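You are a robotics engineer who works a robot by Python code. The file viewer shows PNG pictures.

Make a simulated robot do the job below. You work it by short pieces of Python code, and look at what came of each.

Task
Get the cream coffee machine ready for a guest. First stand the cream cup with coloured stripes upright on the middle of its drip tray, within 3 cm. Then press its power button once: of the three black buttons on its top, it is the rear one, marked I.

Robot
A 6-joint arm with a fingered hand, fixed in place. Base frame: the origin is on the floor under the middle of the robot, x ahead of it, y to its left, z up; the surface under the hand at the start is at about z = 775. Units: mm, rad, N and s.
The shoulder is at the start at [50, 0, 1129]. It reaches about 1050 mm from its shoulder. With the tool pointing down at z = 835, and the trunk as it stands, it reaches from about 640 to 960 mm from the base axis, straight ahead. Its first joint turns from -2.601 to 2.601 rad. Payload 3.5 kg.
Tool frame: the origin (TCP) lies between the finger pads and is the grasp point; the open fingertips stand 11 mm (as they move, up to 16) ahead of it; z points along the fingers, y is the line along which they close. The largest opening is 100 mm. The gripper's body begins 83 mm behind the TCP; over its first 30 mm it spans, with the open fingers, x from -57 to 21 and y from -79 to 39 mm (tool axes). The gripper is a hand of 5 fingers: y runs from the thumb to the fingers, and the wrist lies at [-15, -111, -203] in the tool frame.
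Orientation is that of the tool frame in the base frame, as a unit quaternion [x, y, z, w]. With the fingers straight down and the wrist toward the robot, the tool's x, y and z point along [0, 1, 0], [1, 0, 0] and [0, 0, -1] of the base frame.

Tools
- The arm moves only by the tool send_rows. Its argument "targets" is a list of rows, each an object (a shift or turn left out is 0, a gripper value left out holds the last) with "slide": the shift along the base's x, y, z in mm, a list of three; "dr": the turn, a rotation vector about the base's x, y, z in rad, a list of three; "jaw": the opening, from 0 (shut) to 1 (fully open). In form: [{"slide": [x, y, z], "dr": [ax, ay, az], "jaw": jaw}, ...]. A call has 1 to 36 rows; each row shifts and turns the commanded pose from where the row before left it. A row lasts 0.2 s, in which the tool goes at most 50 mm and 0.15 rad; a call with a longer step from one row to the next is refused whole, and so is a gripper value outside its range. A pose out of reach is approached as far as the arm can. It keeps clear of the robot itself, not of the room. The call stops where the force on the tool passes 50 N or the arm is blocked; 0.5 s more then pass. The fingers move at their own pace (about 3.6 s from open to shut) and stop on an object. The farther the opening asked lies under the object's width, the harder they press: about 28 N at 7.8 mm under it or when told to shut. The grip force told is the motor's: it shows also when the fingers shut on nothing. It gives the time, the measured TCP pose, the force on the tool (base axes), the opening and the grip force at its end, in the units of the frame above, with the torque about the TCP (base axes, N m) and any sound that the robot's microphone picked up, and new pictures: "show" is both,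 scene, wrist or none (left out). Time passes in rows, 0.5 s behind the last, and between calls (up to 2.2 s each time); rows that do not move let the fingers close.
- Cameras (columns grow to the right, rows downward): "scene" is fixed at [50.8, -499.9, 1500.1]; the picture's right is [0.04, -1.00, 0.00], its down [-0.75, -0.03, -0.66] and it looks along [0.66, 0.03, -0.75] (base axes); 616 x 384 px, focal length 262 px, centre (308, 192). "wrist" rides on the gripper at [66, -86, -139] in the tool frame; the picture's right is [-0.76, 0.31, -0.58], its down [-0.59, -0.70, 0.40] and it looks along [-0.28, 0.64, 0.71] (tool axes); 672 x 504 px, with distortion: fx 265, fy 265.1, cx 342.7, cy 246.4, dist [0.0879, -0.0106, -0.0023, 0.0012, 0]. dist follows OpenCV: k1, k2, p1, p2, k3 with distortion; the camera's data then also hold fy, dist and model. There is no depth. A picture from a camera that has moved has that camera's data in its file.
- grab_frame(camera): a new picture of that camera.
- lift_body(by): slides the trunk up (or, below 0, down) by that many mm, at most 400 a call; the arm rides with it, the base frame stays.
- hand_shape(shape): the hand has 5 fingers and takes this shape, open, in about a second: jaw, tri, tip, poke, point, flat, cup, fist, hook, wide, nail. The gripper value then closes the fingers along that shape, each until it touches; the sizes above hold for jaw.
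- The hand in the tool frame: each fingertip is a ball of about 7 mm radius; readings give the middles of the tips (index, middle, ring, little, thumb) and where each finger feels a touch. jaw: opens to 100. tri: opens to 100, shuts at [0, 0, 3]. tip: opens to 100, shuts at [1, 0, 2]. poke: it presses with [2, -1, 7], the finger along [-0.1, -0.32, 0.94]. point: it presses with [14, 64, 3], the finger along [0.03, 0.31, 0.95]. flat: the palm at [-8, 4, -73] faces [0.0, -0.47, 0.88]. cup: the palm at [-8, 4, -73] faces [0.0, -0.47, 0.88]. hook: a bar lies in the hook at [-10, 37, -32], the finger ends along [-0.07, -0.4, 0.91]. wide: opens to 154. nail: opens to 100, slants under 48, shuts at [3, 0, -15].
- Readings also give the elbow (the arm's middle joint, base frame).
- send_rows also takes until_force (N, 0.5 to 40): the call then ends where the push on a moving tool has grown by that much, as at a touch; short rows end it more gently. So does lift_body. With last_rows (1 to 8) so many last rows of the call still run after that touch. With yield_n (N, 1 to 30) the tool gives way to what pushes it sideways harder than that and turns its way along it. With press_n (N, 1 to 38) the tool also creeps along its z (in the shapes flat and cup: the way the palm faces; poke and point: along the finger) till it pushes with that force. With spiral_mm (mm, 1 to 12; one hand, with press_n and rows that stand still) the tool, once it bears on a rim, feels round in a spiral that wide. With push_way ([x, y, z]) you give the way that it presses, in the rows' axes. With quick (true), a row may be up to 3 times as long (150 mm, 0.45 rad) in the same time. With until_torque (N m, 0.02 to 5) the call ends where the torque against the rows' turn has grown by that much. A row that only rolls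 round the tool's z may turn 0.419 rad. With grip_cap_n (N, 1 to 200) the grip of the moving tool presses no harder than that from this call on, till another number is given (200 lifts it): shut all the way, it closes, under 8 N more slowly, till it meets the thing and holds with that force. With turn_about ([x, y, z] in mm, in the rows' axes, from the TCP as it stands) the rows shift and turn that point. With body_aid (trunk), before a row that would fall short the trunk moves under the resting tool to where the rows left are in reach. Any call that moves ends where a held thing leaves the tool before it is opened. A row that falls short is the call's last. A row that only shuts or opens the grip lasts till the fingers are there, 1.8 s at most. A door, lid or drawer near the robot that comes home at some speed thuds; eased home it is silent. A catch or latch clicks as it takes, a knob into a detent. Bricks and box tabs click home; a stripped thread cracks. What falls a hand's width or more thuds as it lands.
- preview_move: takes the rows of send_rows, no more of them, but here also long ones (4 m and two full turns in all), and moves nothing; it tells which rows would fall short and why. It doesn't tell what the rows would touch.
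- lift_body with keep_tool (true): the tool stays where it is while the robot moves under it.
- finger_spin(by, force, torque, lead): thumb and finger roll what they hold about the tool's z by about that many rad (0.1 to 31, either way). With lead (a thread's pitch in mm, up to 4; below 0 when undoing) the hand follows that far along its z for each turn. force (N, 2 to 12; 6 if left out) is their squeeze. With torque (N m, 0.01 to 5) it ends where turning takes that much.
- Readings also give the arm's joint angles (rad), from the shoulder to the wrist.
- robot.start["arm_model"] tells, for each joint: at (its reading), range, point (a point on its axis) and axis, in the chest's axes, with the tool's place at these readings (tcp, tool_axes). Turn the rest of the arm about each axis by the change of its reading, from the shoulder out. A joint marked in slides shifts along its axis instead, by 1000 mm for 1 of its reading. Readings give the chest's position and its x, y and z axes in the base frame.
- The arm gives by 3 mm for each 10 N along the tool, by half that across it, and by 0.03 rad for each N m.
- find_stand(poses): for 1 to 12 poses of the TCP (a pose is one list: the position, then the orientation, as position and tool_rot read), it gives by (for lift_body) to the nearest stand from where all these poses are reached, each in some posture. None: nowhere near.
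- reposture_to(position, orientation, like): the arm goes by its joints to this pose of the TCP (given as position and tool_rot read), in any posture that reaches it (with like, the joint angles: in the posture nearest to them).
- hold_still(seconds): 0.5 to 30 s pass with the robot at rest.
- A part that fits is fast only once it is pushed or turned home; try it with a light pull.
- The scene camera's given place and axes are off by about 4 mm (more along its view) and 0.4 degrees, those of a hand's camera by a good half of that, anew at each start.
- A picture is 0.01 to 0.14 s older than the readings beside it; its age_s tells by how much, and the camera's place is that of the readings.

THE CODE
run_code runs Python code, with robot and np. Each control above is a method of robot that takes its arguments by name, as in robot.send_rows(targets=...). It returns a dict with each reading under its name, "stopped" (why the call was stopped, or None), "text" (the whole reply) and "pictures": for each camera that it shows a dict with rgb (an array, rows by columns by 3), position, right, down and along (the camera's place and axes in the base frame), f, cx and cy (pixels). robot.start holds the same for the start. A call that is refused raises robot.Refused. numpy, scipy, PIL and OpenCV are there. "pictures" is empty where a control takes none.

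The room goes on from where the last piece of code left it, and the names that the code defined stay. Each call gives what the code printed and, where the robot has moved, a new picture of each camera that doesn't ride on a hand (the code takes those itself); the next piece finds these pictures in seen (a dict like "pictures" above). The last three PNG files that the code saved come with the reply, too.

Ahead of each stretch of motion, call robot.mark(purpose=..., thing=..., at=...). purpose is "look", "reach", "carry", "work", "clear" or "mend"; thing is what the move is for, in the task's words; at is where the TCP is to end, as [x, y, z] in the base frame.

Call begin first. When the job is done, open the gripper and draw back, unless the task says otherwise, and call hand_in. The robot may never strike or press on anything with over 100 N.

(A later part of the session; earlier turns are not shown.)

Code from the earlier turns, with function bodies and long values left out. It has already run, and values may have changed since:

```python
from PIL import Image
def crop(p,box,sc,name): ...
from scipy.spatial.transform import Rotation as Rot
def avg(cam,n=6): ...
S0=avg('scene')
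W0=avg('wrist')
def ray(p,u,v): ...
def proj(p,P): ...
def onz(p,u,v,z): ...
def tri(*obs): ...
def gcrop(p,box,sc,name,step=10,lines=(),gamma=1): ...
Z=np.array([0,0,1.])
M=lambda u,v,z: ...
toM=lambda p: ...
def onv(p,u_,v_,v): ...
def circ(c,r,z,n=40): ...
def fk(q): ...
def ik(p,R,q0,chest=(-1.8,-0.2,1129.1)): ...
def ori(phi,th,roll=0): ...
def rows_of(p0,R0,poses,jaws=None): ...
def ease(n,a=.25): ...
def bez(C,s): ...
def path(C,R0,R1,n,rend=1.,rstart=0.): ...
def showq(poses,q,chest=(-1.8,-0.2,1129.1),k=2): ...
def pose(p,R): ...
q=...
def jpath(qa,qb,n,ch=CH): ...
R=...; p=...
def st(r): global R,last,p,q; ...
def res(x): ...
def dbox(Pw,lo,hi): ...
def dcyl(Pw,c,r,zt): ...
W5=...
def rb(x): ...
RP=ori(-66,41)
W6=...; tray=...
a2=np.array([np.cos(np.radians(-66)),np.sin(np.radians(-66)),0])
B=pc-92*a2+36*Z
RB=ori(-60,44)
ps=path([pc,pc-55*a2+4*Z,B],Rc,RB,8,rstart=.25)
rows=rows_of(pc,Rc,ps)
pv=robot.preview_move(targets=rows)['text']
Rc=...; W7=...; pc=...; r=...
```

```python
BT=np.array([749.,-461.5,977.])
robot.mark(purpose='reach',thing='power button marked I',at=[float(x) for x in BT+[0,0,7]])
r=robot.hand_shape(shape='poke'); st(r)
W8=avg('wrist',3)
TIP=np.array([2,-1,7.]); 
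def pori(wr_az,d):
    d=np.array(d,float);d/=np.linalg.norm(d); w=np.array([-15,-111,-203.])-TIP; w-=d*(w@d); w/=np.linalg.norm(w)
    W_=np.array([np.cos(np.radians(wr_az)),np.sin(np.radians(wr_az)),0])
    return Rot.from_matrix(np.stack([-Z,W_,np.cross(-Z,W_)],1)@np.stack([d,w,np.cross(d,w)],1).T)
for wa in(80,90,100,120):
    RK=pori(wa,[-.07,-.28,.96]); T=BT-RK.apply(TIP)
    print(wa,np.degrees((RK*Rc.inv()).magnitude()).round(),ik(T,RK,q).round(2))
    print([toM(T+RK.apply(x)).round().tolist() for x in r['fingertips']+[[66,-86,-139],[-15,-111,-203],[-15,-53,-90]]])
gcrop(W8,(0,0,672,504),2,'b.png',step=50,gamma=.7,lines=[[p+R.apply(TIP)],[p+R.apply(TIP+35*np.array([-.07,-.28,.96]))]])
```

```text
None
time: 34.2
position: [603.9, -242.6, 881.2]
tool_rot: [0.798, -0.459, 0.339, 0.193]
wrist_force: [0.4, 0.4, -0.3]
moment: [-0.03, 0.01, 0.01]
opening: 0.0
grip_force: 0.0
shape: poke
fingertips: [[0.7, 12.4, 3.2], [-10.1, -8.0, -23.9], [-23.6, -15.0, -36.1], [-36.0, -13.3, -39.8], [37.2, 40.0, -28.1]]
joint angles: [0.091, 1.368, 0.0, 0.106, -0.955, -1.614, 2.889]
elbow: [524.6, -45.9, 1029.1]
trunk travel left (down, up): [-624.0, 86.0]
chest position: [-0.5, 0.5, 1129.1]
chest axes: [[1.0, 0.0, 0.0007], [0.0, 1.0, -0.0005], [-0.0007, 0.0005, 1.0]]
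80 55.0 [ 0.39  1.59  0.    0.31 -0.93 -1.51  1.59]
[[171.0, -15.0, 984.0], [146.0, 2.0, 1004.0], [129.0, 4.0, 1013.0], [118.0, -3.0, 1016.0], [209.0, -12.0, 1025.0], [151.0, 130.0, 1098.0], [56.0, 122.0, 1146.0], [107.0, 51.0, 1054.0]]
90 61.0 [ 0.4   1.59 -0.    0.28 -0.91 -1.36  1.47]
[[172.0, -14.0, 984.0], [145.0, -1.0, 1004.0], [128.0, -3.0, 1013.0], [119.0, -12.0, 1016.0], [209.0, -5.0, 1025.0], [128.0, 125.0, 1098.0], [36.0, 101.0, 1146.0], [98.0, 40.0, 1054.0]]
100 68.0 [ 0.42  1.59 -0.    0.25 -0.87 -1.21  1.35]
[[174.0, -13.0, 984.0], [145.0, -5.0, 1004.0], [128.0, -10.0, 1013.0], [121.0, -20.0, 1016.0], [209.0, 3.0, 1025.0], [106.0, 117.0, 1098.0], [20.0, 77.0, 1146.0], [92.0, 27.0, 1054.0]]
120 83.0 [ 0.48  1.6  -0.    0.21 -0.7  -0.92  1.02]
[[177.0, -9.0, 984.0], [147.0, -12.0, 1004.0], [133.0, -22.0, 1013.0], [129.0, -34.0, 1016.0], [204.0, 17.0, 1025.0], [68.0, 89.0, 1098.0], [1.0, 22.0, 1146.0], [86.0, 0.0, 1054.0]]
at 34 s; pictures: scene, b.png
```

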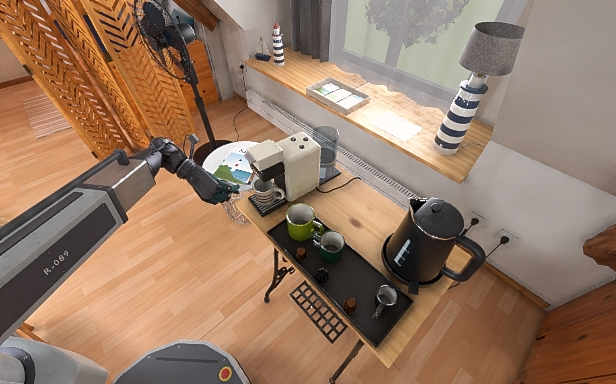

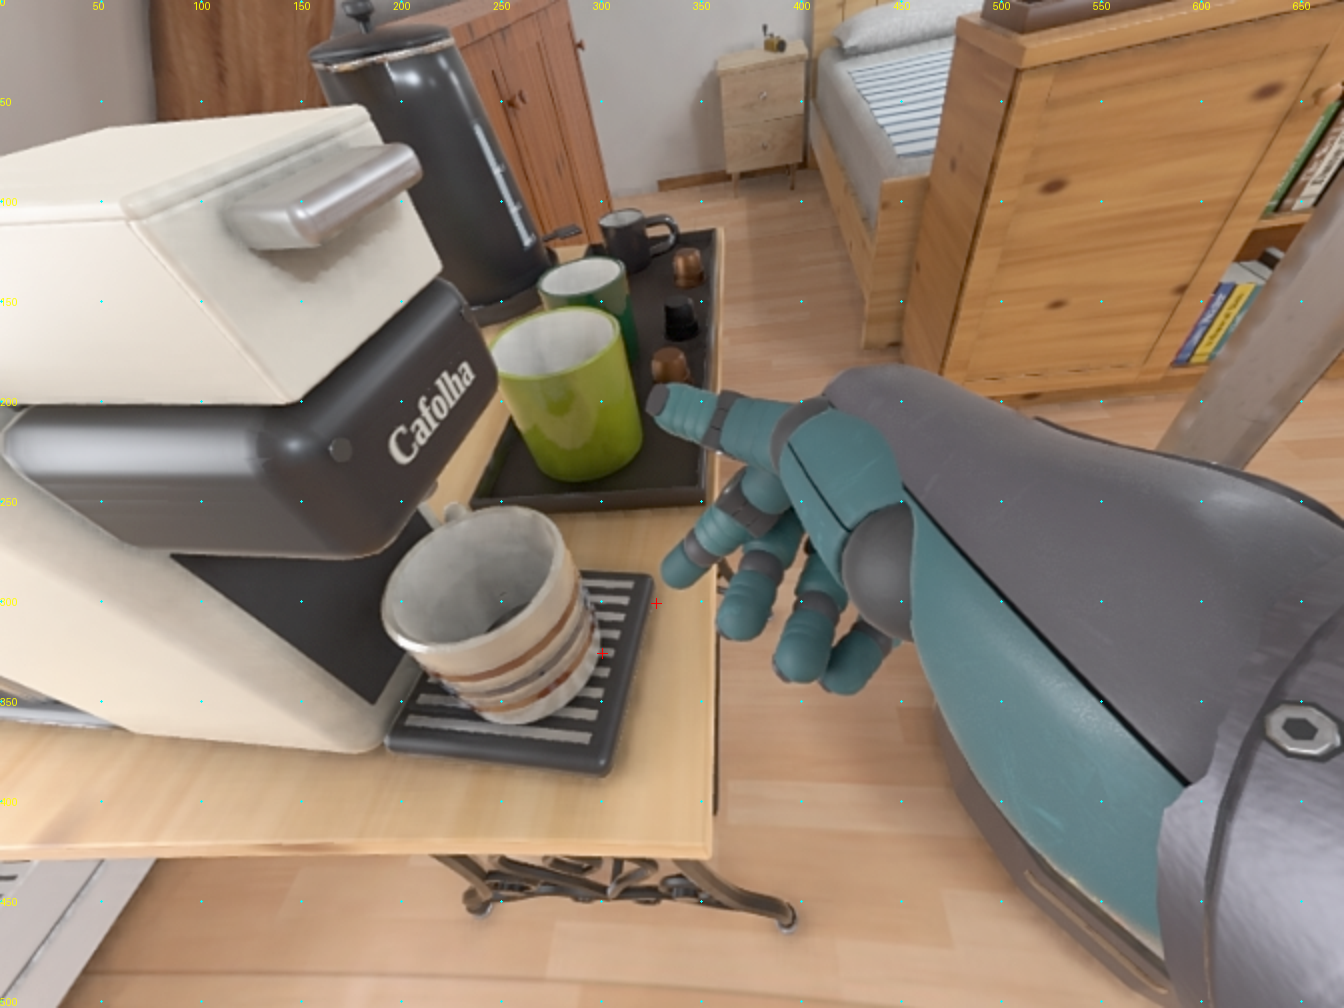

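```python
RK=pori(92,[-.07,-.28,.96]); H=BT-RK.apply(TIP)+35*Z
ps=path([pc,M(-125,25,1060),M(-20,15,1085),M(140,0,1065),H],Rc,RK,20,rstart=.0,rend=.9)
hp=np.array(last['fingertips']+[[2,-1,7],[24,40,-30],[24,0,-80],[-58,30,-30],[-58,-50,-100],[0,-55,-80],[66,-86,-139]])
qq=q;cl=[]
for a,b in ps:
    qq=ik(a,b,qq); c=a+b.apply(hp); cl.append(dbox(c,[-43,-48,915],[58,44,1004]))
    print(toM(a).round(),qq.round(2),round(cl[-1]),round(dbox(c,[53,-58,775],[300,55,980])))
rows=rows_of(pc,Rc,ps); pv=robot.preview_move(targets=rows+[{'slide':[0,0,-45]}])['text'];print(pv)
if 'would fall short' not in pv and min(cl)>25:
    r=robot.send_rows(targets=rows); st(r); pc,Rc=ps[-1]
    W9=avg('wrist',4);S9=avg('scene',4)
    gcrop(W9,(180,180,500,460),4,'b.png',step=20,gamma=.8,lines=[[BT],[p+R.apply(TIP)],[p+R.apply(r['fingertips'][0])]])
    gcrop(S9,(220,70,350,220),7,'c.png',gamma=.7,lines=[[p+R.apply(r['fingertips'][0])]])
```

```text
[-96.  22. 887.] [ 0.09  1.38  0.    0.11 -0.96 -1.62  2.88] 53 142
[-98.  22. 901.] [ 0.09  1.4   0.    0.1  -0.96 -1.63  2.83] 51 144
[-99.  22. 922.] [ 0.09  1.44 -0.    0.1  -0.96 -1.65  2.76] 50 146
[-99.  22. 948.] [ 0.09  1.49  0.    0.09 -0.97 -1.67  2.67] 50 146
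[-94.  22. 977.] [ 0.1   1.54 -0.    0.09 -0.98 -1.68  2.55] 45 141
[ -83.   21. 1003.] [ 0.11  1.59  0.    0.09 -0.98 -1.68  2.42] 35 132
[ -68.   19. 1024.] [ 0.14  1.63  0.    0.1  -0.99 -1.67  2.29] 24 122
[ -48.   18. 1039.] [ 0.17  1.66  0.    0.12 -0.98 -1.65  2.17] 30 110
[ -25.   15. 1050.] [ 0.2   1.68  0.    0.13 -0.98 -1.62  2.06] 41 98
[   1.   13. 1057.] [ 0.23  1.69  0.    0.15 -0.97 -1.59  1.95] 47 86
[  27.   10. 1060.] [ 0.26  1.7   0.    0.17 -0.96 -1.55  1.85] 50 77
[  55.    8. 1060.] [ 0.29  1.7   0.    0.19 -0.95 -1.52  1.75] 50 74
[  81.    5. 1057.] [ 0.32  1.69 -0.    0.21 -0.93 -1.48  1.66] 54 71
[ 106.    2. 1052.] [ 0.35  1.68  0.    0.23 -0.92 -1.45  1.57] 66 66
[ 129.   -0. 1045.] [ 0.37  1.68  0.    0.25 -0.91 -1.42  1.48] 74 58
[ 145.   -2. 1037.] [ 0.39  1.67 -0.    0.26 -0.89 -1.39  1.41] 77 50
[ 155.   -3. 1029.] [ 0.39  1.65 -0.    0.27 -0.89 -1.38  1.4 ] 78 42
[ 160.   -4. 1024.] [ 0.4   1.65 -0.    0.27 -0.89 -1.37  1.41] 78 37
[ 163.   -5. 1020.] [ 0.4   1.64  0.    0.27 -0.89 -1.36  1.41] 77 33
[ 163.   -5. 1019.] [ 0.4   1.64  0.    0.28 -0.89 -1.36  1.41] 77 32
n 20 max step 29.5 0.08
every row is in reach
fingertips at the last pose, as now bent (base frame): [[747.0, -472.0, 973.0], [738.0, -444.0, 994.0], [725.0, -432.0, 1001.0], [713.0, -431.0, 1005.0], [777.0, -494.0, 1013.0]]
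at 34 s; pictures: scene
```

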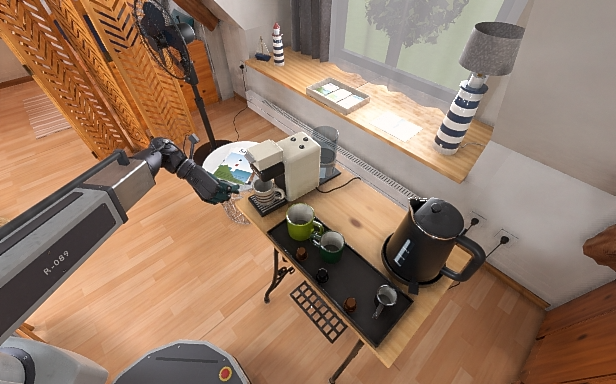

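```python
ps=path([pc,M(-130,25,1075),M(-25,15,1092),M(140,0,1065),H],Rc,RK,20,rstart=.0,rend=.9)
cl=[dbox(a+b.apply(hp),[-43,-48,915],[58,44,1004]) for a,b in ps]; print(min(cl))
rows=rows_of(pc,Rc,ps); pv=robot.preview_move(targets=rows)['text'];print(pv)
if 'would fall short' not in pv and min(cl)>25:
    r=robot.send_rows(targets=rows); st(r); pc,Rc=ps[-1]
    W9=avg('wrist',4);S9=avg('scene',4)
    gcrop(W9,(180,180,500,460),4,'b.png',step=20,gamma=.8,lines=[[BT],[p+R.apply(TIP)],[p+R.apply(r['fingertips'][0])]])
    gcrop(S9,(220,70,350,220),7,'c.png',gamma=.7,lines=[[p+R.apply(r['fingertips'][0])]])
```

```text
32.36113176257225
n 20 max step 31.0 0.08
every row is in reach
fingertips at the last pose, as now bent (base frame): [[746.0, -472.0, 1018.0], [738.0, -444.0, 1039.0], [724.0, -432.0, 1046.0], [712.0, -431.0, 1050.0], [777.0, -494.0, 1058.0]]
None
time: 38.7
position: [746.8, -459.0, 1017.7]
tool_rot: [0.987, -0.075, 0.026, 0.143]
wrist_force: [-0.4, -0.3, 0.0]
moment: [-0.02, 0.01, 0.01]
opening: 0.0
grip_force: 0.1
shape: poke
fingertips: [[1.2, 13.5, 2.4], [-9.4, -11.2, -32.0], [-23.4, -17.1, -40.5], [-34.4, -16.4, -48.4], [37.5, 38.5, -29.8]]
joint angles: [0.4, 1.637, 0.0, 0.276, -0.894, -1.363, 1.415]
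elbow: [652.1, -257.1, 1173.3]
joints allow a turn about the tool's z of: [0.524, -2.618]
trunk travel left (down, up): [-624.0, 86.0]
chest position: [-0.2, -0.1, 1129.0]
chest axes: [[1.0, 0.0, 0.0004], [0.0, 1.0, 0.0001], [-0.0004, -0.0001, 1.0]]
at 39 s; pictures: scene, b.png, c.png
```

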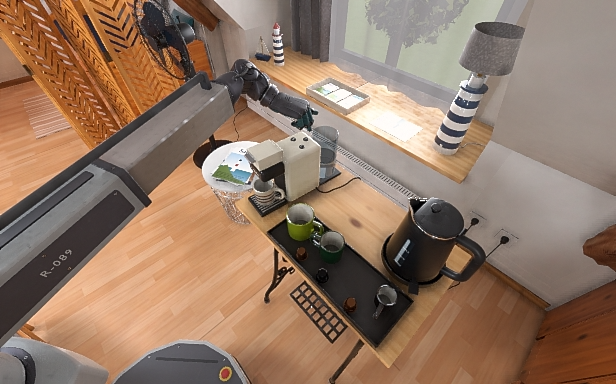

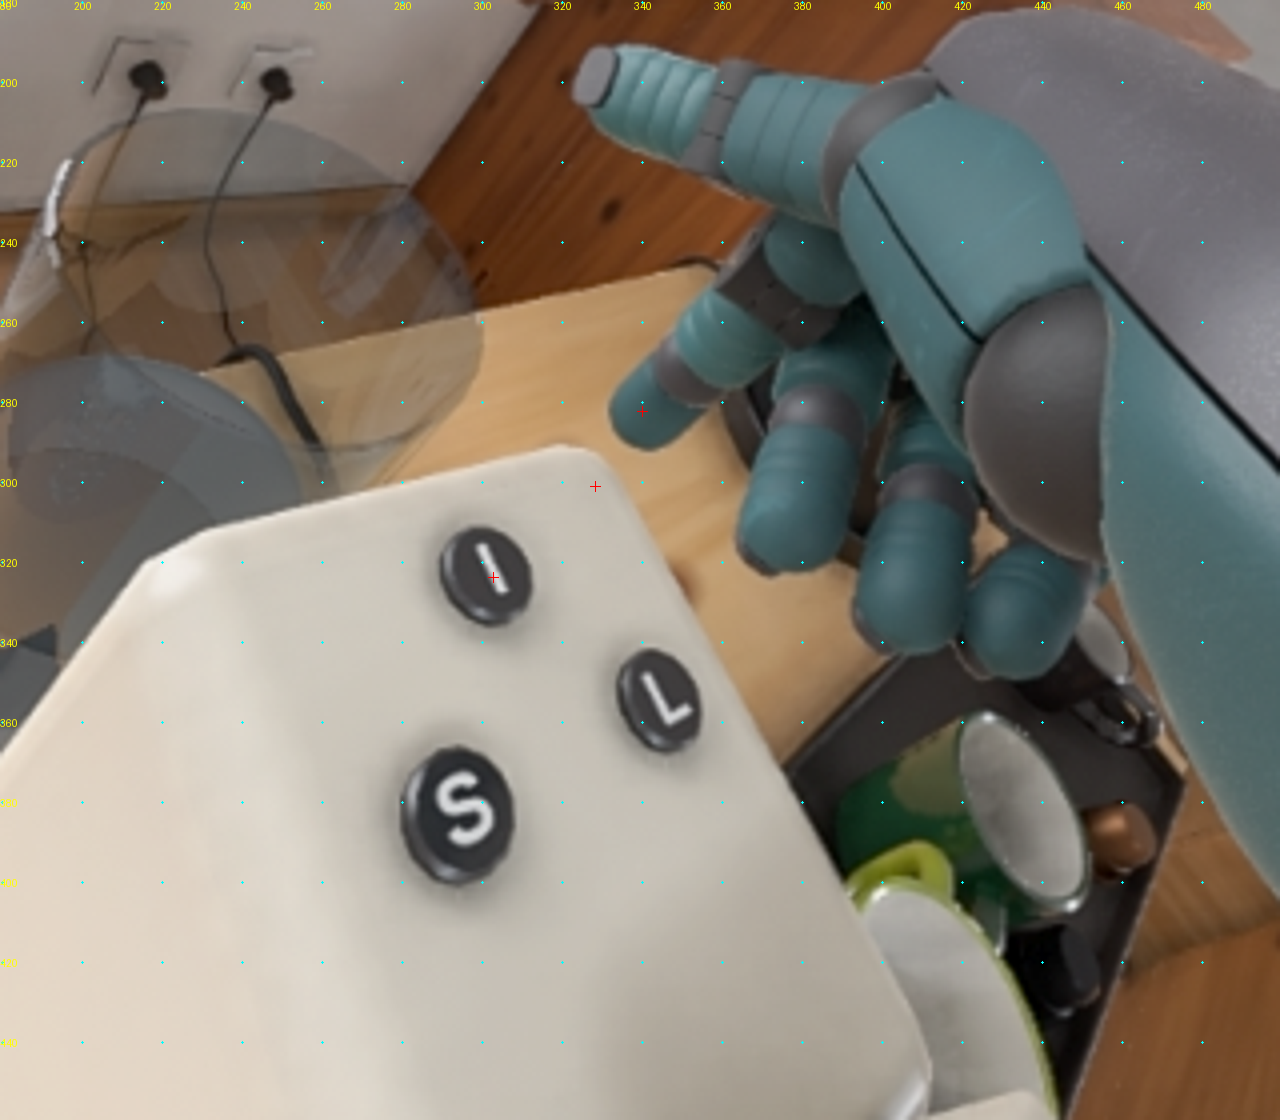

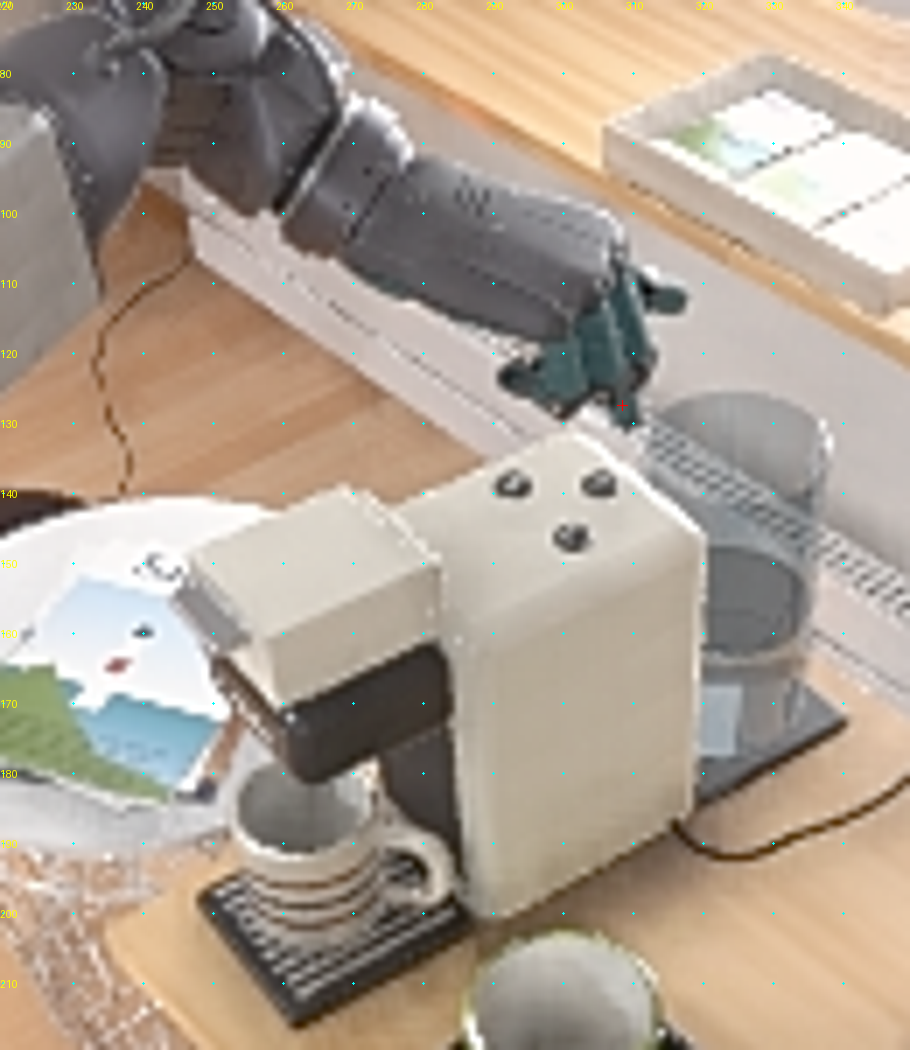

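```python
for nm,obs in {'I':[(W9,302.3,321.6),(W0,345.4,242.0),(S0,305.1,137.9)],'I2':[(W9,302.3,321.6),(W0,345.4,242.0)],'S':[(W9,295.5,381.8),(W0,329.4,230.3),(S0,292.7,138)],'L':[(W9,345.3,353.6),(W0,335,253),(S0,301,145.8)]}.items():
    X,e=tri(*obs);print(nm,X,e)
print('tip',p+R.apply(last['fingertips'][0]),tri((W9,341,282.3),(S9,308.6,128.3)))
print(pc-p)
```

```text
I [ 749.836 -462.019  977.105] [0.8, 0.7, 0.9]
I2 [ 750.104 -461.805  977.959] [0.5, 0.5]
S [ 747.688 -421.302  976.974] [0.4, 0.9, 0.8]
L [ 710.353 -451.245  976.444] [0.8, 1.2, 1.6]
tip [ 745.959 -472.651 1019.243] (array([ 744.179, -473.855, 1017.874]), [0.6, 0.6])
[-0.121 -1.165  1.143]
at 39 s; pictures: none, as the robot has not moved
```

```python
BT=np.array([750.,-461.9,977.3]); FT=np.array([0.9,13.2,2.8])
T=BT+(7+7)*Z-Rc.apply(FT)+[0.3,-.3,1.0]
ps=path([pc,np.r_[T[:2],pc[2]-10],T],Rc,Rc,5)
robot.mark(purpose='reach',thing='power button marked I',at=[float(x) for x in T])
r=robot.send_rows(targets=rows_of(pc,Rc,ps)); st(r); pc,Rc=ps[-1]
print('tip',p+R.apply(r['fingertips'][0]))
W10=avg('wrist',4);S10=avg('scene',6)
gcrop(W10,(260,220,440,400),6,'b.png',step=20,gamma=.8,lines=[[BT],[BT+14*Z]])
```

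```text
n 5 max step 8.5 0.0
None
time: 40.2
position: [751.3, -449.0, 990.6]
tool_rot: [0.987, -0.074, 0.026, 0.143]
wrist_force: [0.4, -0.3, 0.8]
moment: [0.04, 0.04, 0.01]
opening: 0.0
grip_force: 0.0
shape: poke
fingertips: [[1.8, 12.7, 3.4], [-9.4, -11.2, -32.0], [-23.4, -17.1, -40.5], [-35.0, -16.5, -48.3], [37.5, 38.5, -29.8]]
joint angles: [0.384, 1.602, 0.0, 0.274, -0.902, -1.353, 1.454]
elbow: [656.3, -244.4, 1153.3]
joints allow a turn about the tool's z of: [0.524, -2.618]
trunk travel left (down, up): [-624.0, 86.0]
chest position: [-0.2, -0.1, 1129.1]
chest axes: [[1.0, 0.0, 0.0004], [0.0, 1.0, 0.0001], [-0.0004, -0.0001, 1.0]]
tip [ 751.232 -462.263  991.007]
at 40 s; pictures: scene, b.png
```

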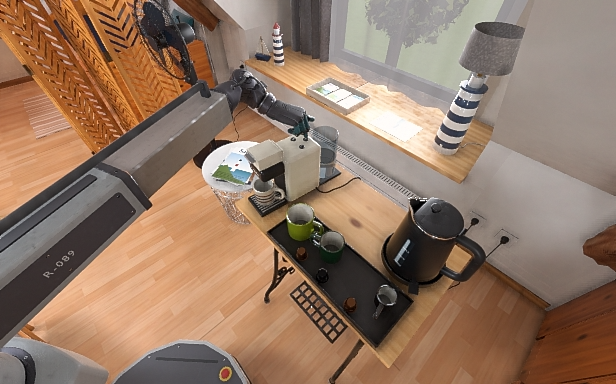

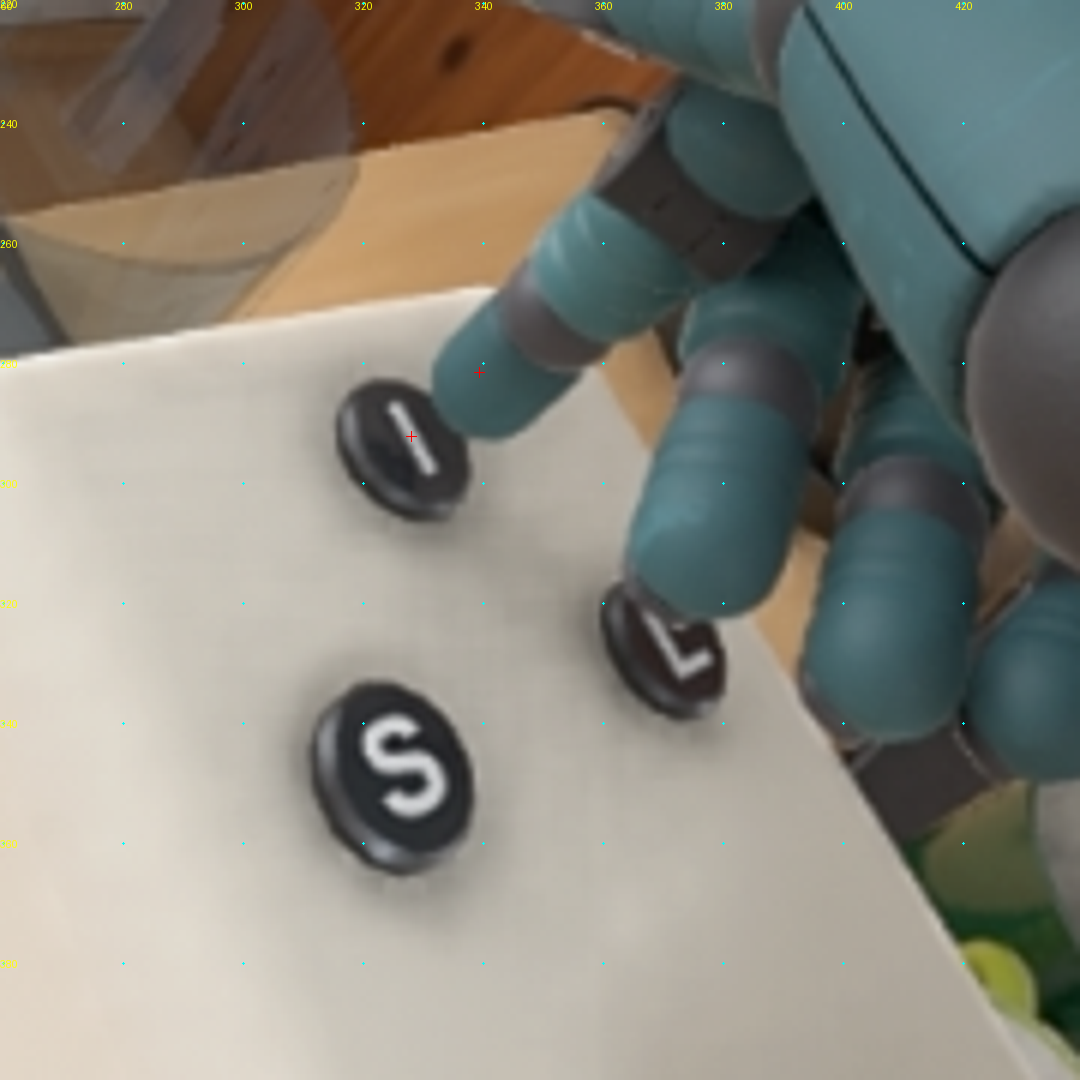

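```python
robot.mark(purpose='work',thing='power button marked I',at=[float(x) for x in p-[0,0,11]])
rows=[{'slide':[-.2,.2,-2.5]}]*2+[{'slide':[0,0,-1.3]}]*9+[{'slide':[0,0,6]},{'slide':[0,0,10]},{'slide':[0,0,8]}]
r=robot.send_rows(targets=rows,until_force=8,last_rows=3); st(r)
print('tip',p+R.apply(r['fingertips'][0]))
W11=avg('wrist',4);S11=avg('scene',6)
gcrop(W11,(200,200,480,480),4,'b.png',step=20,gamma=.8)
im=np.hstack([S10['rgb'][125:220,235:325],S11['rgb'][125:220,235:325]])
Image.fromarray(im).resize((im.shape[1]*8,im.shape[0]*8),Image.BICUBIC).save('c.png')
```

```text
None
time: 44.0
position: [750.6, -447.8, 1003.9]
tool_rot: [0.987, -0.075, 0.026, 0.143]
wrist_force: [0.0, 0.3, 0.8]
moment: [0.04, -0.01, -0.01]
opening: 0.0
grip_force: 0.0
shape: poke
fingertips: [[0.8, 9.2, 2.2], [-9.4, -11.2, -32.0], [-23.4, -17.1, -40.5], [-35.1, -16.1, -48.6], [37.8, 37.8, -28.7]]
joint angles: [0.384, 1.62, 0.0, 0.274, -0.899, -1.365, 1.438]
elbow: [652.9, -244.1, 1160.1]
joints allow a turn about the tool's z of: [0.524, -2.618]
a touch in row 11; it went on from row 12
trunk travel left (down, up): [-624.0, 86.0]
chest position: [-0.2, -0.1, 1129.0]
chest axes: [[1.0, -0.0001, 0.0004], [0.0001, 1.0, 0.0001], [-0.0004, -0.0001, 1.0]]
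heard: click
tip [ 750.026 -457.262 1004.41 ]
at 44 s; pictures: scene, b.png, c.png
```

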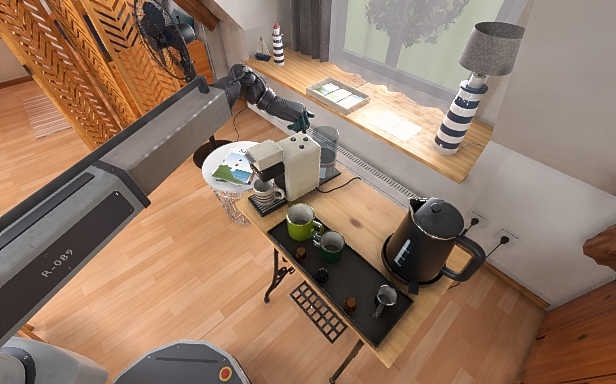

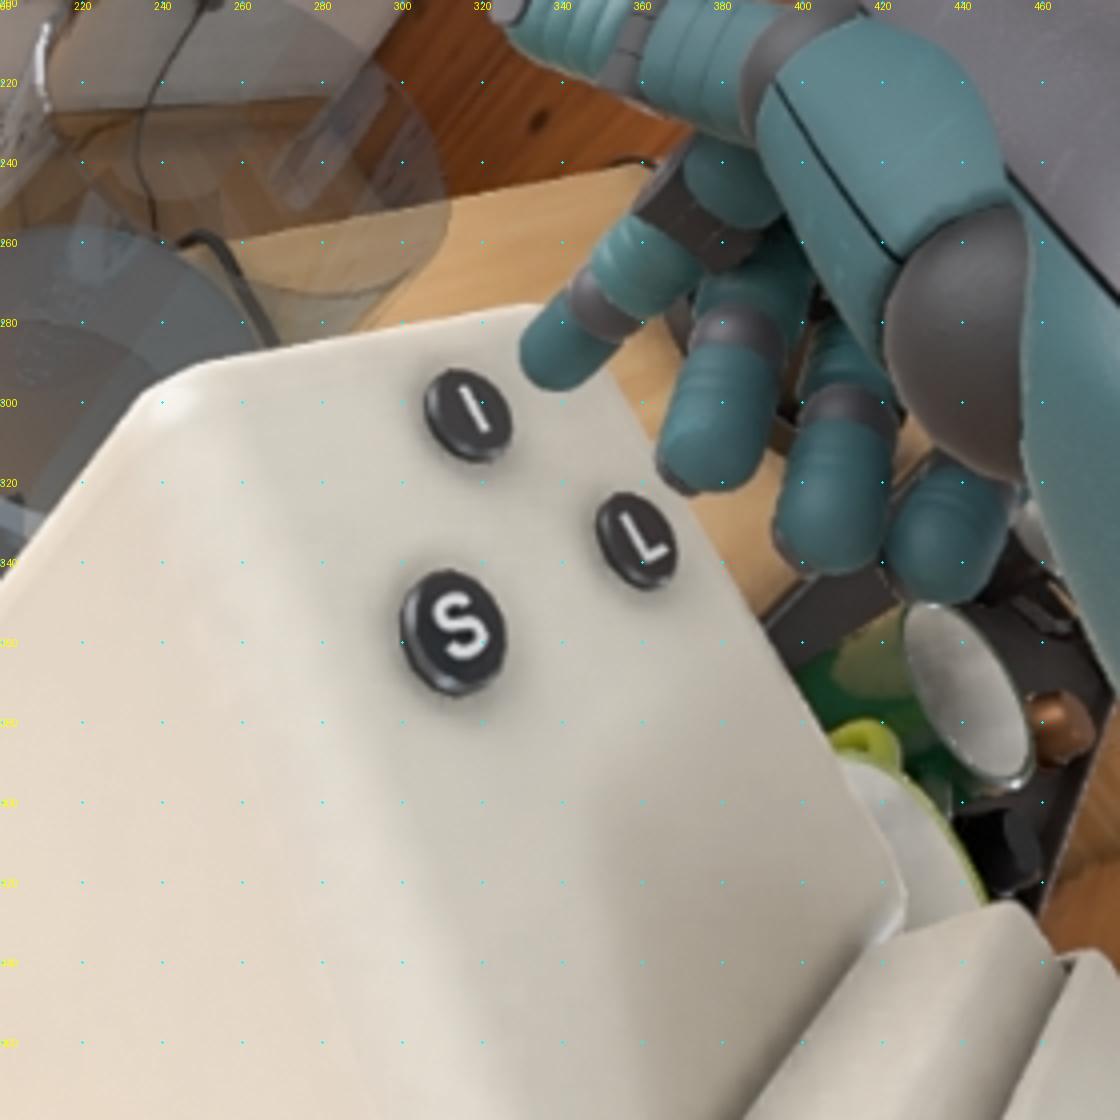

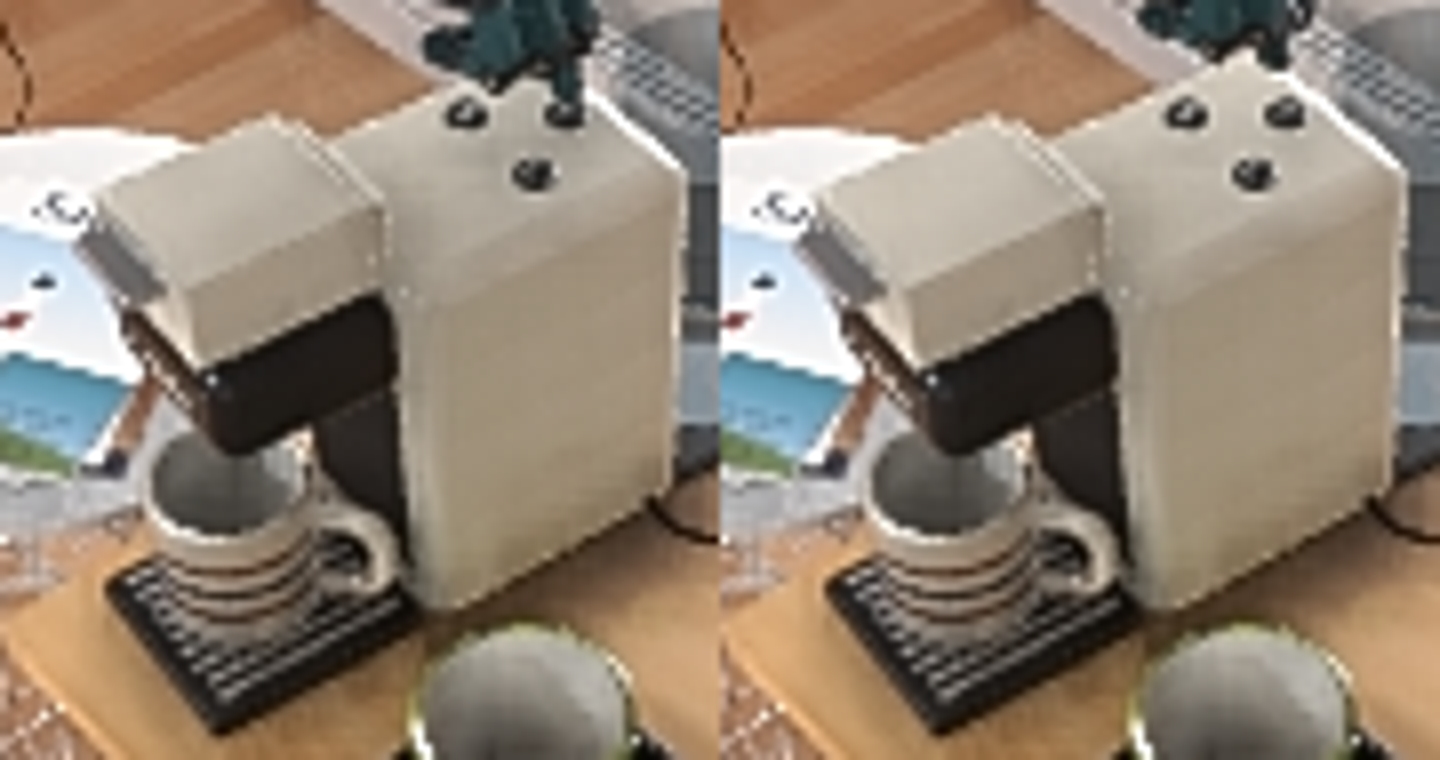

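```python
lampL=tri((W5,128.5,202),(W6,318.5,176))[0]; lampR=tri((W5,213,131),(W7,232,156))[0]; print(toM(lampL),toM(lampR))
lampR=M(toM(lampL)[0],-5-toM(lampL)[1],lampL[2])
for L in(lampL,lampR):
    u,v=proj(S11,L)[0].round().astype(int); print(u,v); print((S11['rgb'].astype(int)-S10['rgb'])[v-2:v+3,u-2:u+3].transpose(2,0,1).reshape(3,-1))
def camat(a,b):
    c=dict(W11); D=b*R.inv()
    c['position']=a+D.apply(W11['position']-p)
    for k in('right','down','along'): c[k]=D.apply(W11[k])
    return c
for E in (M(-90,0,1060),M(-110,20,1060),M(-130,20,1060),M(-130,-20,1060)):
    c=camat(E,Rc); print(toM(c['position']).round(),proj(c,[lampL,lampR,M(0,0,860)]).round().tolist(),ik(E,Rc,q).round(2))
```

```text
[-27.573  31.49  952.911] [-29.361 -33.169 954.307]
248 161
[[ 0  0  5  3  4  1 -1 -1  3  4  0  0  0  1 16  0 -1  0  0 -1  0  0  1  1
   0]
 [ 0  0  4  3  4  0 -1 -1  3  4  0 -1  0  1 15  0  0  1 -1 -1  0  0  1  1
  -1]
 [ 0  0  5  3  4  0 -1  0  3  4  0 -1 -1  1 16  0 -1  0  0 -1  0 -1  1  1
  -1]]
259 174
[[ 1  0  2  0  1  1  3  2  1  2 -2  2  2 -1  4  0  1  4  3  4  0  2  5  4
   3]
 [ 0  1  2  0  1  1  4  3  2  4 -1  3  3 -1  6  2  2  4  4  5  1  3  5  5
   4]
 [ 0  0  2  0  1  0  4  3  2  3 -1  3  4 -1  4  1  2  5  5  5  0  3  7  6
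   5]]
[-131.  129. 1172.] [[204.0, 306.0], [273.0, 292.0], [199.0, 321.0]] [ 0.17  1.74 -0.    0.07 -0.93 -1.6   1.47]
[-151.  149. 1172.] [[221.0, 283.0], [281.0, 274.0], [212.0, 302.0]] [ 0.12  1.74  0.    0.07 -0.93 -1.64  1.5 ]
[-171.  149. 1172.] [[214.0, 265.0], [274.0, 260.0], [207.0, 288.0]] [ 0.1   1.75 -0.    0.06 -0.94 -1.67  1.51]
[-171.  109. 1172.] [[163.0, 270.0], [242.0, 263.0], [169.0, 294.0]] [ 0.15  1.75  0.    0.03 -0.93 -1.63  1.47]
at 44 s; pictures: none, as the robot has not moved
```

```python
pc=p.copy()+[0,0,1]; E=M(-130,25,1065)
ps=path([pc,pc+[0,0,75],M(40,10,1080),E],Rc,Rc,14)
hp=np.array(last['fingertips']+[[2,10,10],[24,40,-30],[24,0,-80],[-58,30,-30],[-58,-50,-100],[0,-55,-80],[66,-86,-139]])
cl=[dbox(a+b.apply(hp),[-43,-48,915],[58,44,1004]) for a,b in ps]; print(np.round(cl))
rows=rows_of(pc,Rc,ps); pv=robot.preview_move(targets=rows)['text'];print(pv)
if 'would fall short' not in pv and min(cl)>25:
    robot.mark(purpose='clear',thing='coffee machine',at=[float(x) for x in E])
    r=robot.send_rows(targets=rows); st(r); pc,Rc=ps[-1]
    W12=avg('wrist',1)
    r=robot.hand_shape(shape='jaw'); st(r)
    W13=avg('wrist',1);S13=avg('scene',4)
    gcrop(W12,(100,170,420,430),4,'a.png',step=50,gamma=.9)
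    gcrop(W13,(0,0,672,504),2,'b.png',step=100,gamma=.9)
    im=np.hstack([S0['rgb'][120:350,230:490],S13['rgb'][120:350,230:490]])
    Image.fromarray(im).resize((im.shape[1]*3,im.shape[0]*3),Image.BICUBIC).save('c.png')
```

```text
[67. 72. 79. 85. 88. 76. 65. 61. 62. 61. 62. 75. 89. 94.]
n 14 max step 42.8 0.0
every row is in reach
fingertips at the last pose, as now bent (base frame): [[585.0, -223.0, 1064.0], [577.0, -193.0, 1090.0], [564.0, -183.0, 1096.0], [552.0, -180.0, 1104.0], [616.0, -247.0, 1104.0]]
None
time: 47.3
position: [584.7, -214.1, 1063.6]
tool_rot: [0.986, -0.074, 0.026, 0.144]
wrist_force: [-0.8, 0.5, -0.3]
moment: [-0.01, 0.01, 0.0]
opening: 0.0
grip_force: 0.0
shape: poke
fingertips: [[1.3, 8.5, 1.1], [-9.4, -11.2, -32.0], [-23.3, -16.4, -41.2], [-33.6, -16.4, -48.0], [36.6, 38.9, -28.6]]
joint angles: [0.093, 1.751, 0.0, 0.063, -0.937, -1.674, 1.513]
elbow: [484.3, -43.8, 1207.0]
joints allow a turn about the tool's z of: [0.524, -0.524]
trunk travel left (down, up): [-624.0, 86.0]
chest position: [-0.6, 0.5, 1129.1]
chest axes: [[1.0, 0.0, 0.0007], [0.0, 1.0, -0.0005], [-0.0007, 0.0005, 1.0]]
None
time: 48.2
position: [584.8, -214.3, 1063.6]
tool_rot: [0.987, -0.074, 0.026, 0.143]
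wrist_force: [-0.9, 0.6, 0.7]
moment: [0.02, -0.02, 0.03]
opening: 30.1
grip_force: 0.1
shape: jaw
fingertips: [[-1.7, 50.8, -0.2], [-13.1, 52.3, 4.0], [-27.5, 53.5, 2.3], [-44.5, 46.0, -16.5], [41.0, 41.8, -34.1]]
joint angles: [0.093, 1.751, 0.0, 0.065, -0.937, -1.674, 1.511]
elbow: [484.3, -43.8, 1207.0]
trunk travel left (down, up): [-624.0, 86.0]
chest position: [-0.6, 0.5, 1129.1]
chest axes: [[1.0, 0.0, 0.0007], [0.0, 1.0, -0.0004], [-0.0007, 0.0004, 1.0]]
at 51 s; pictures: scene, a.png, b.png, c.png
```

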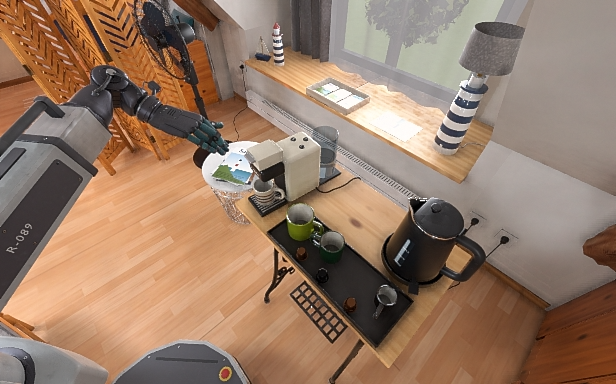

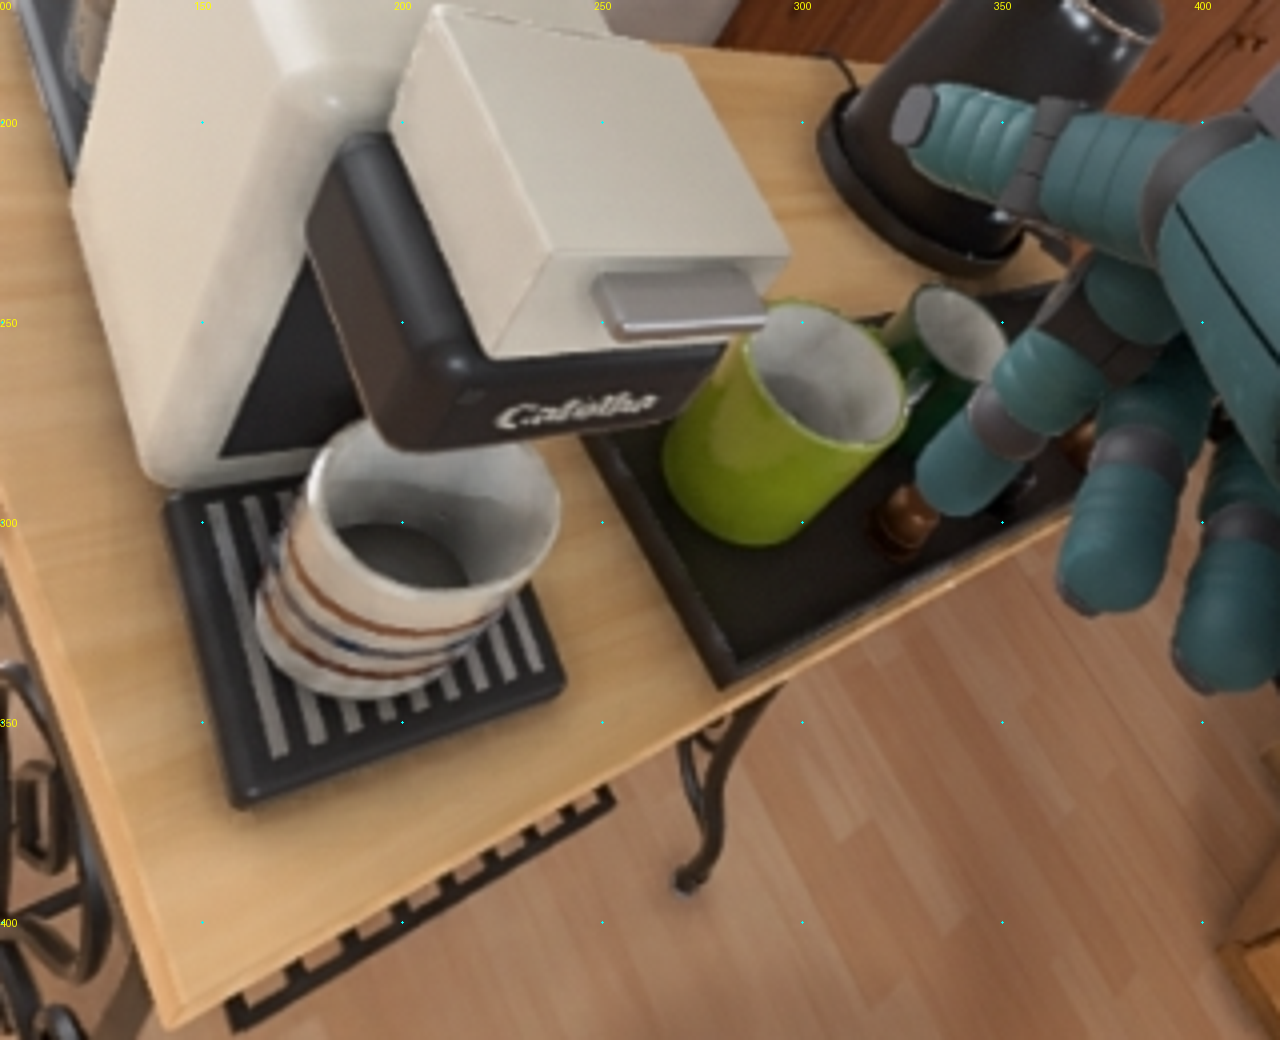

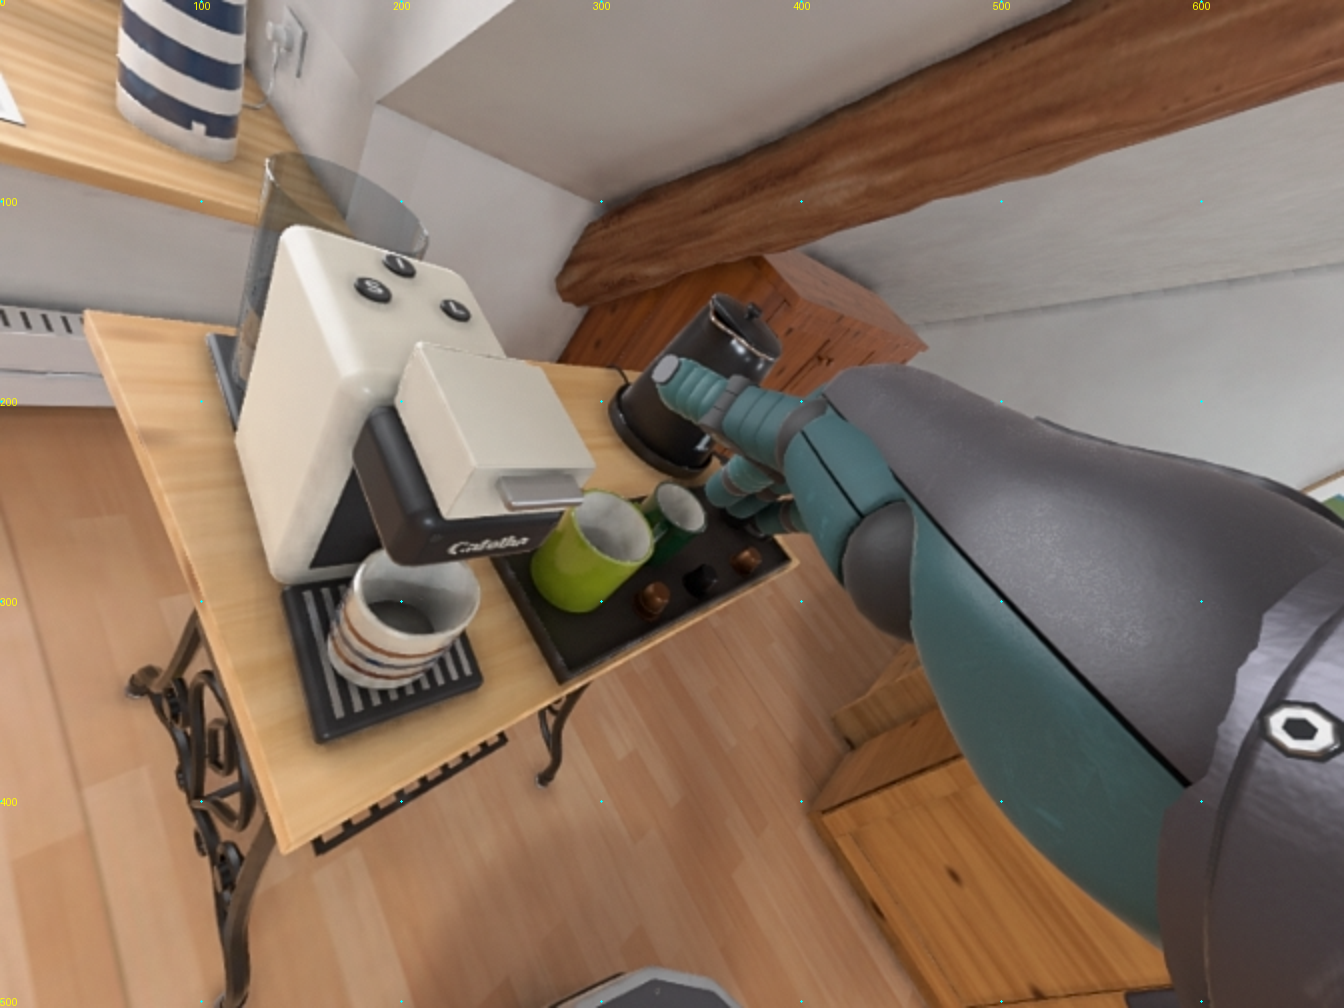

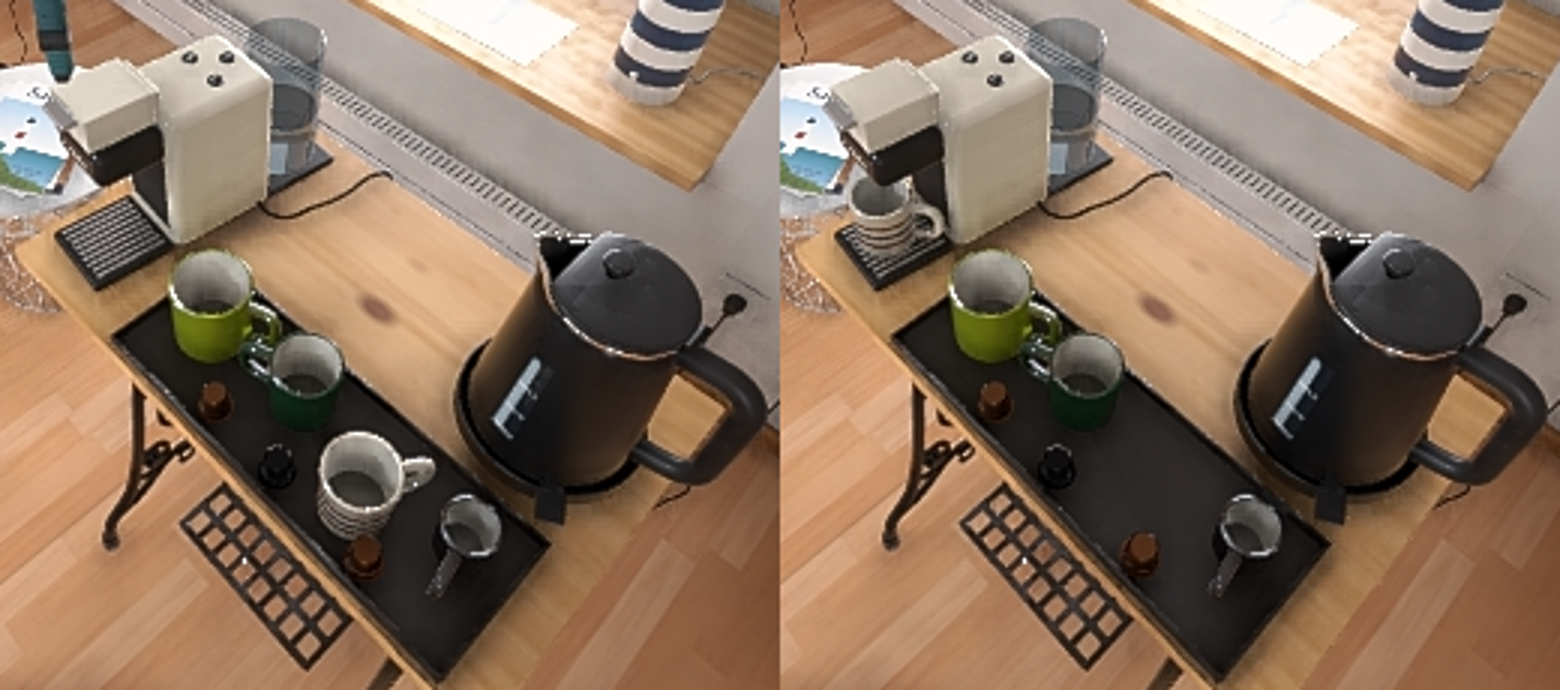

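```python
fr=[]
for i in range(8):
    r=robot.hold_still(seconds=0.5+0.07*i)
    w=robot.grab_frame(camera='wrist')['pictures']['wrist']; fr.append(w['rgb'][235:300,190:295])
    uv=proj(w,[lampL,lampR]).round().astype(int)
    print(r['time'],r['opening'],r.get('heard'),[w['rgb'][v-1:v+2,u-1:u+2].mean((0,1)).round() for u,v in uv])
print(r['text'])
im=np.vstack([np.hstack(fr[:4]),np.hstack(fr[4:])]); Image.fromarray(im).resize((im.shape[1]*4,im.shape[0]*4),Image.BICUBIC).save('a.png')
W14=avg('wrist',6)
gcrop(W14,(100,70,320,380),4,'b.png',step=100,gamma=.7)
gcrop(W5,(90,90,260,290),6,'c.png',step=100,gamma=.7)
```

```text
53.1 42.2 None [array([45., 41., 39.]), array([47., 41., 36.])]
54.4 42.2 None [array([44., 41., 39.]), array([46., 40., 36.])]
55.8 42.2 None [array([46., 42., 40.]), array([46., 41., 37.])]
57.2 42.2 None [array([41., 37., 36.]), array([42., 36., 32.])]
58.7 42.2 None [array([43., 39., 37.]), array([44., 38., 34.])]
60.3 42.2 None [array([40., 38., 36.]), array([43., 37., 33.])]
61.9 42.2 None [array([45., 41., 39.]), array([45., 40., 36.])]
63.6 42.2 None [array([45., 40., 38.]), array([44., 39., 34.])]
time: 63.6
position: [584.8, -214.2, 1063.6]
tool_rot: [0.987, -0.074, 0.026, 0.143]
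wrist_force: [0.7, 0.5, 0.2]
mean force: [0.07, -0.19, 0.28]
moment: [-0.01, 0.0, 0.0]
opening: 42.2
grip_force: 0.0
shape: jaw
fingertips: [[6.3, 60.6, -1.3], [-10.2, 57.2, 3.9], [-27.9, 57.5, 1.1], [-42.3, 52.7, -21.1], [37.0, 40.7, -30.9]]
joint angles: [0.093, 1.751, 0.0, 0.065, -0.937, -1.674, 1.511]
elbow: [484.3, -43.8, 1207.0]
trunk travel left (down, up): [-624.0, 86.0]
chest position: [-0.6, 0.5, 1129.1]
chest axes: [[1.0, 0.0, 0.0007], [0.0, 1.0, -0.0005], [-0.0007, 0.0005, 1.0]]
at 67 s; pictures: scene, a.png, b.png, c.png
```

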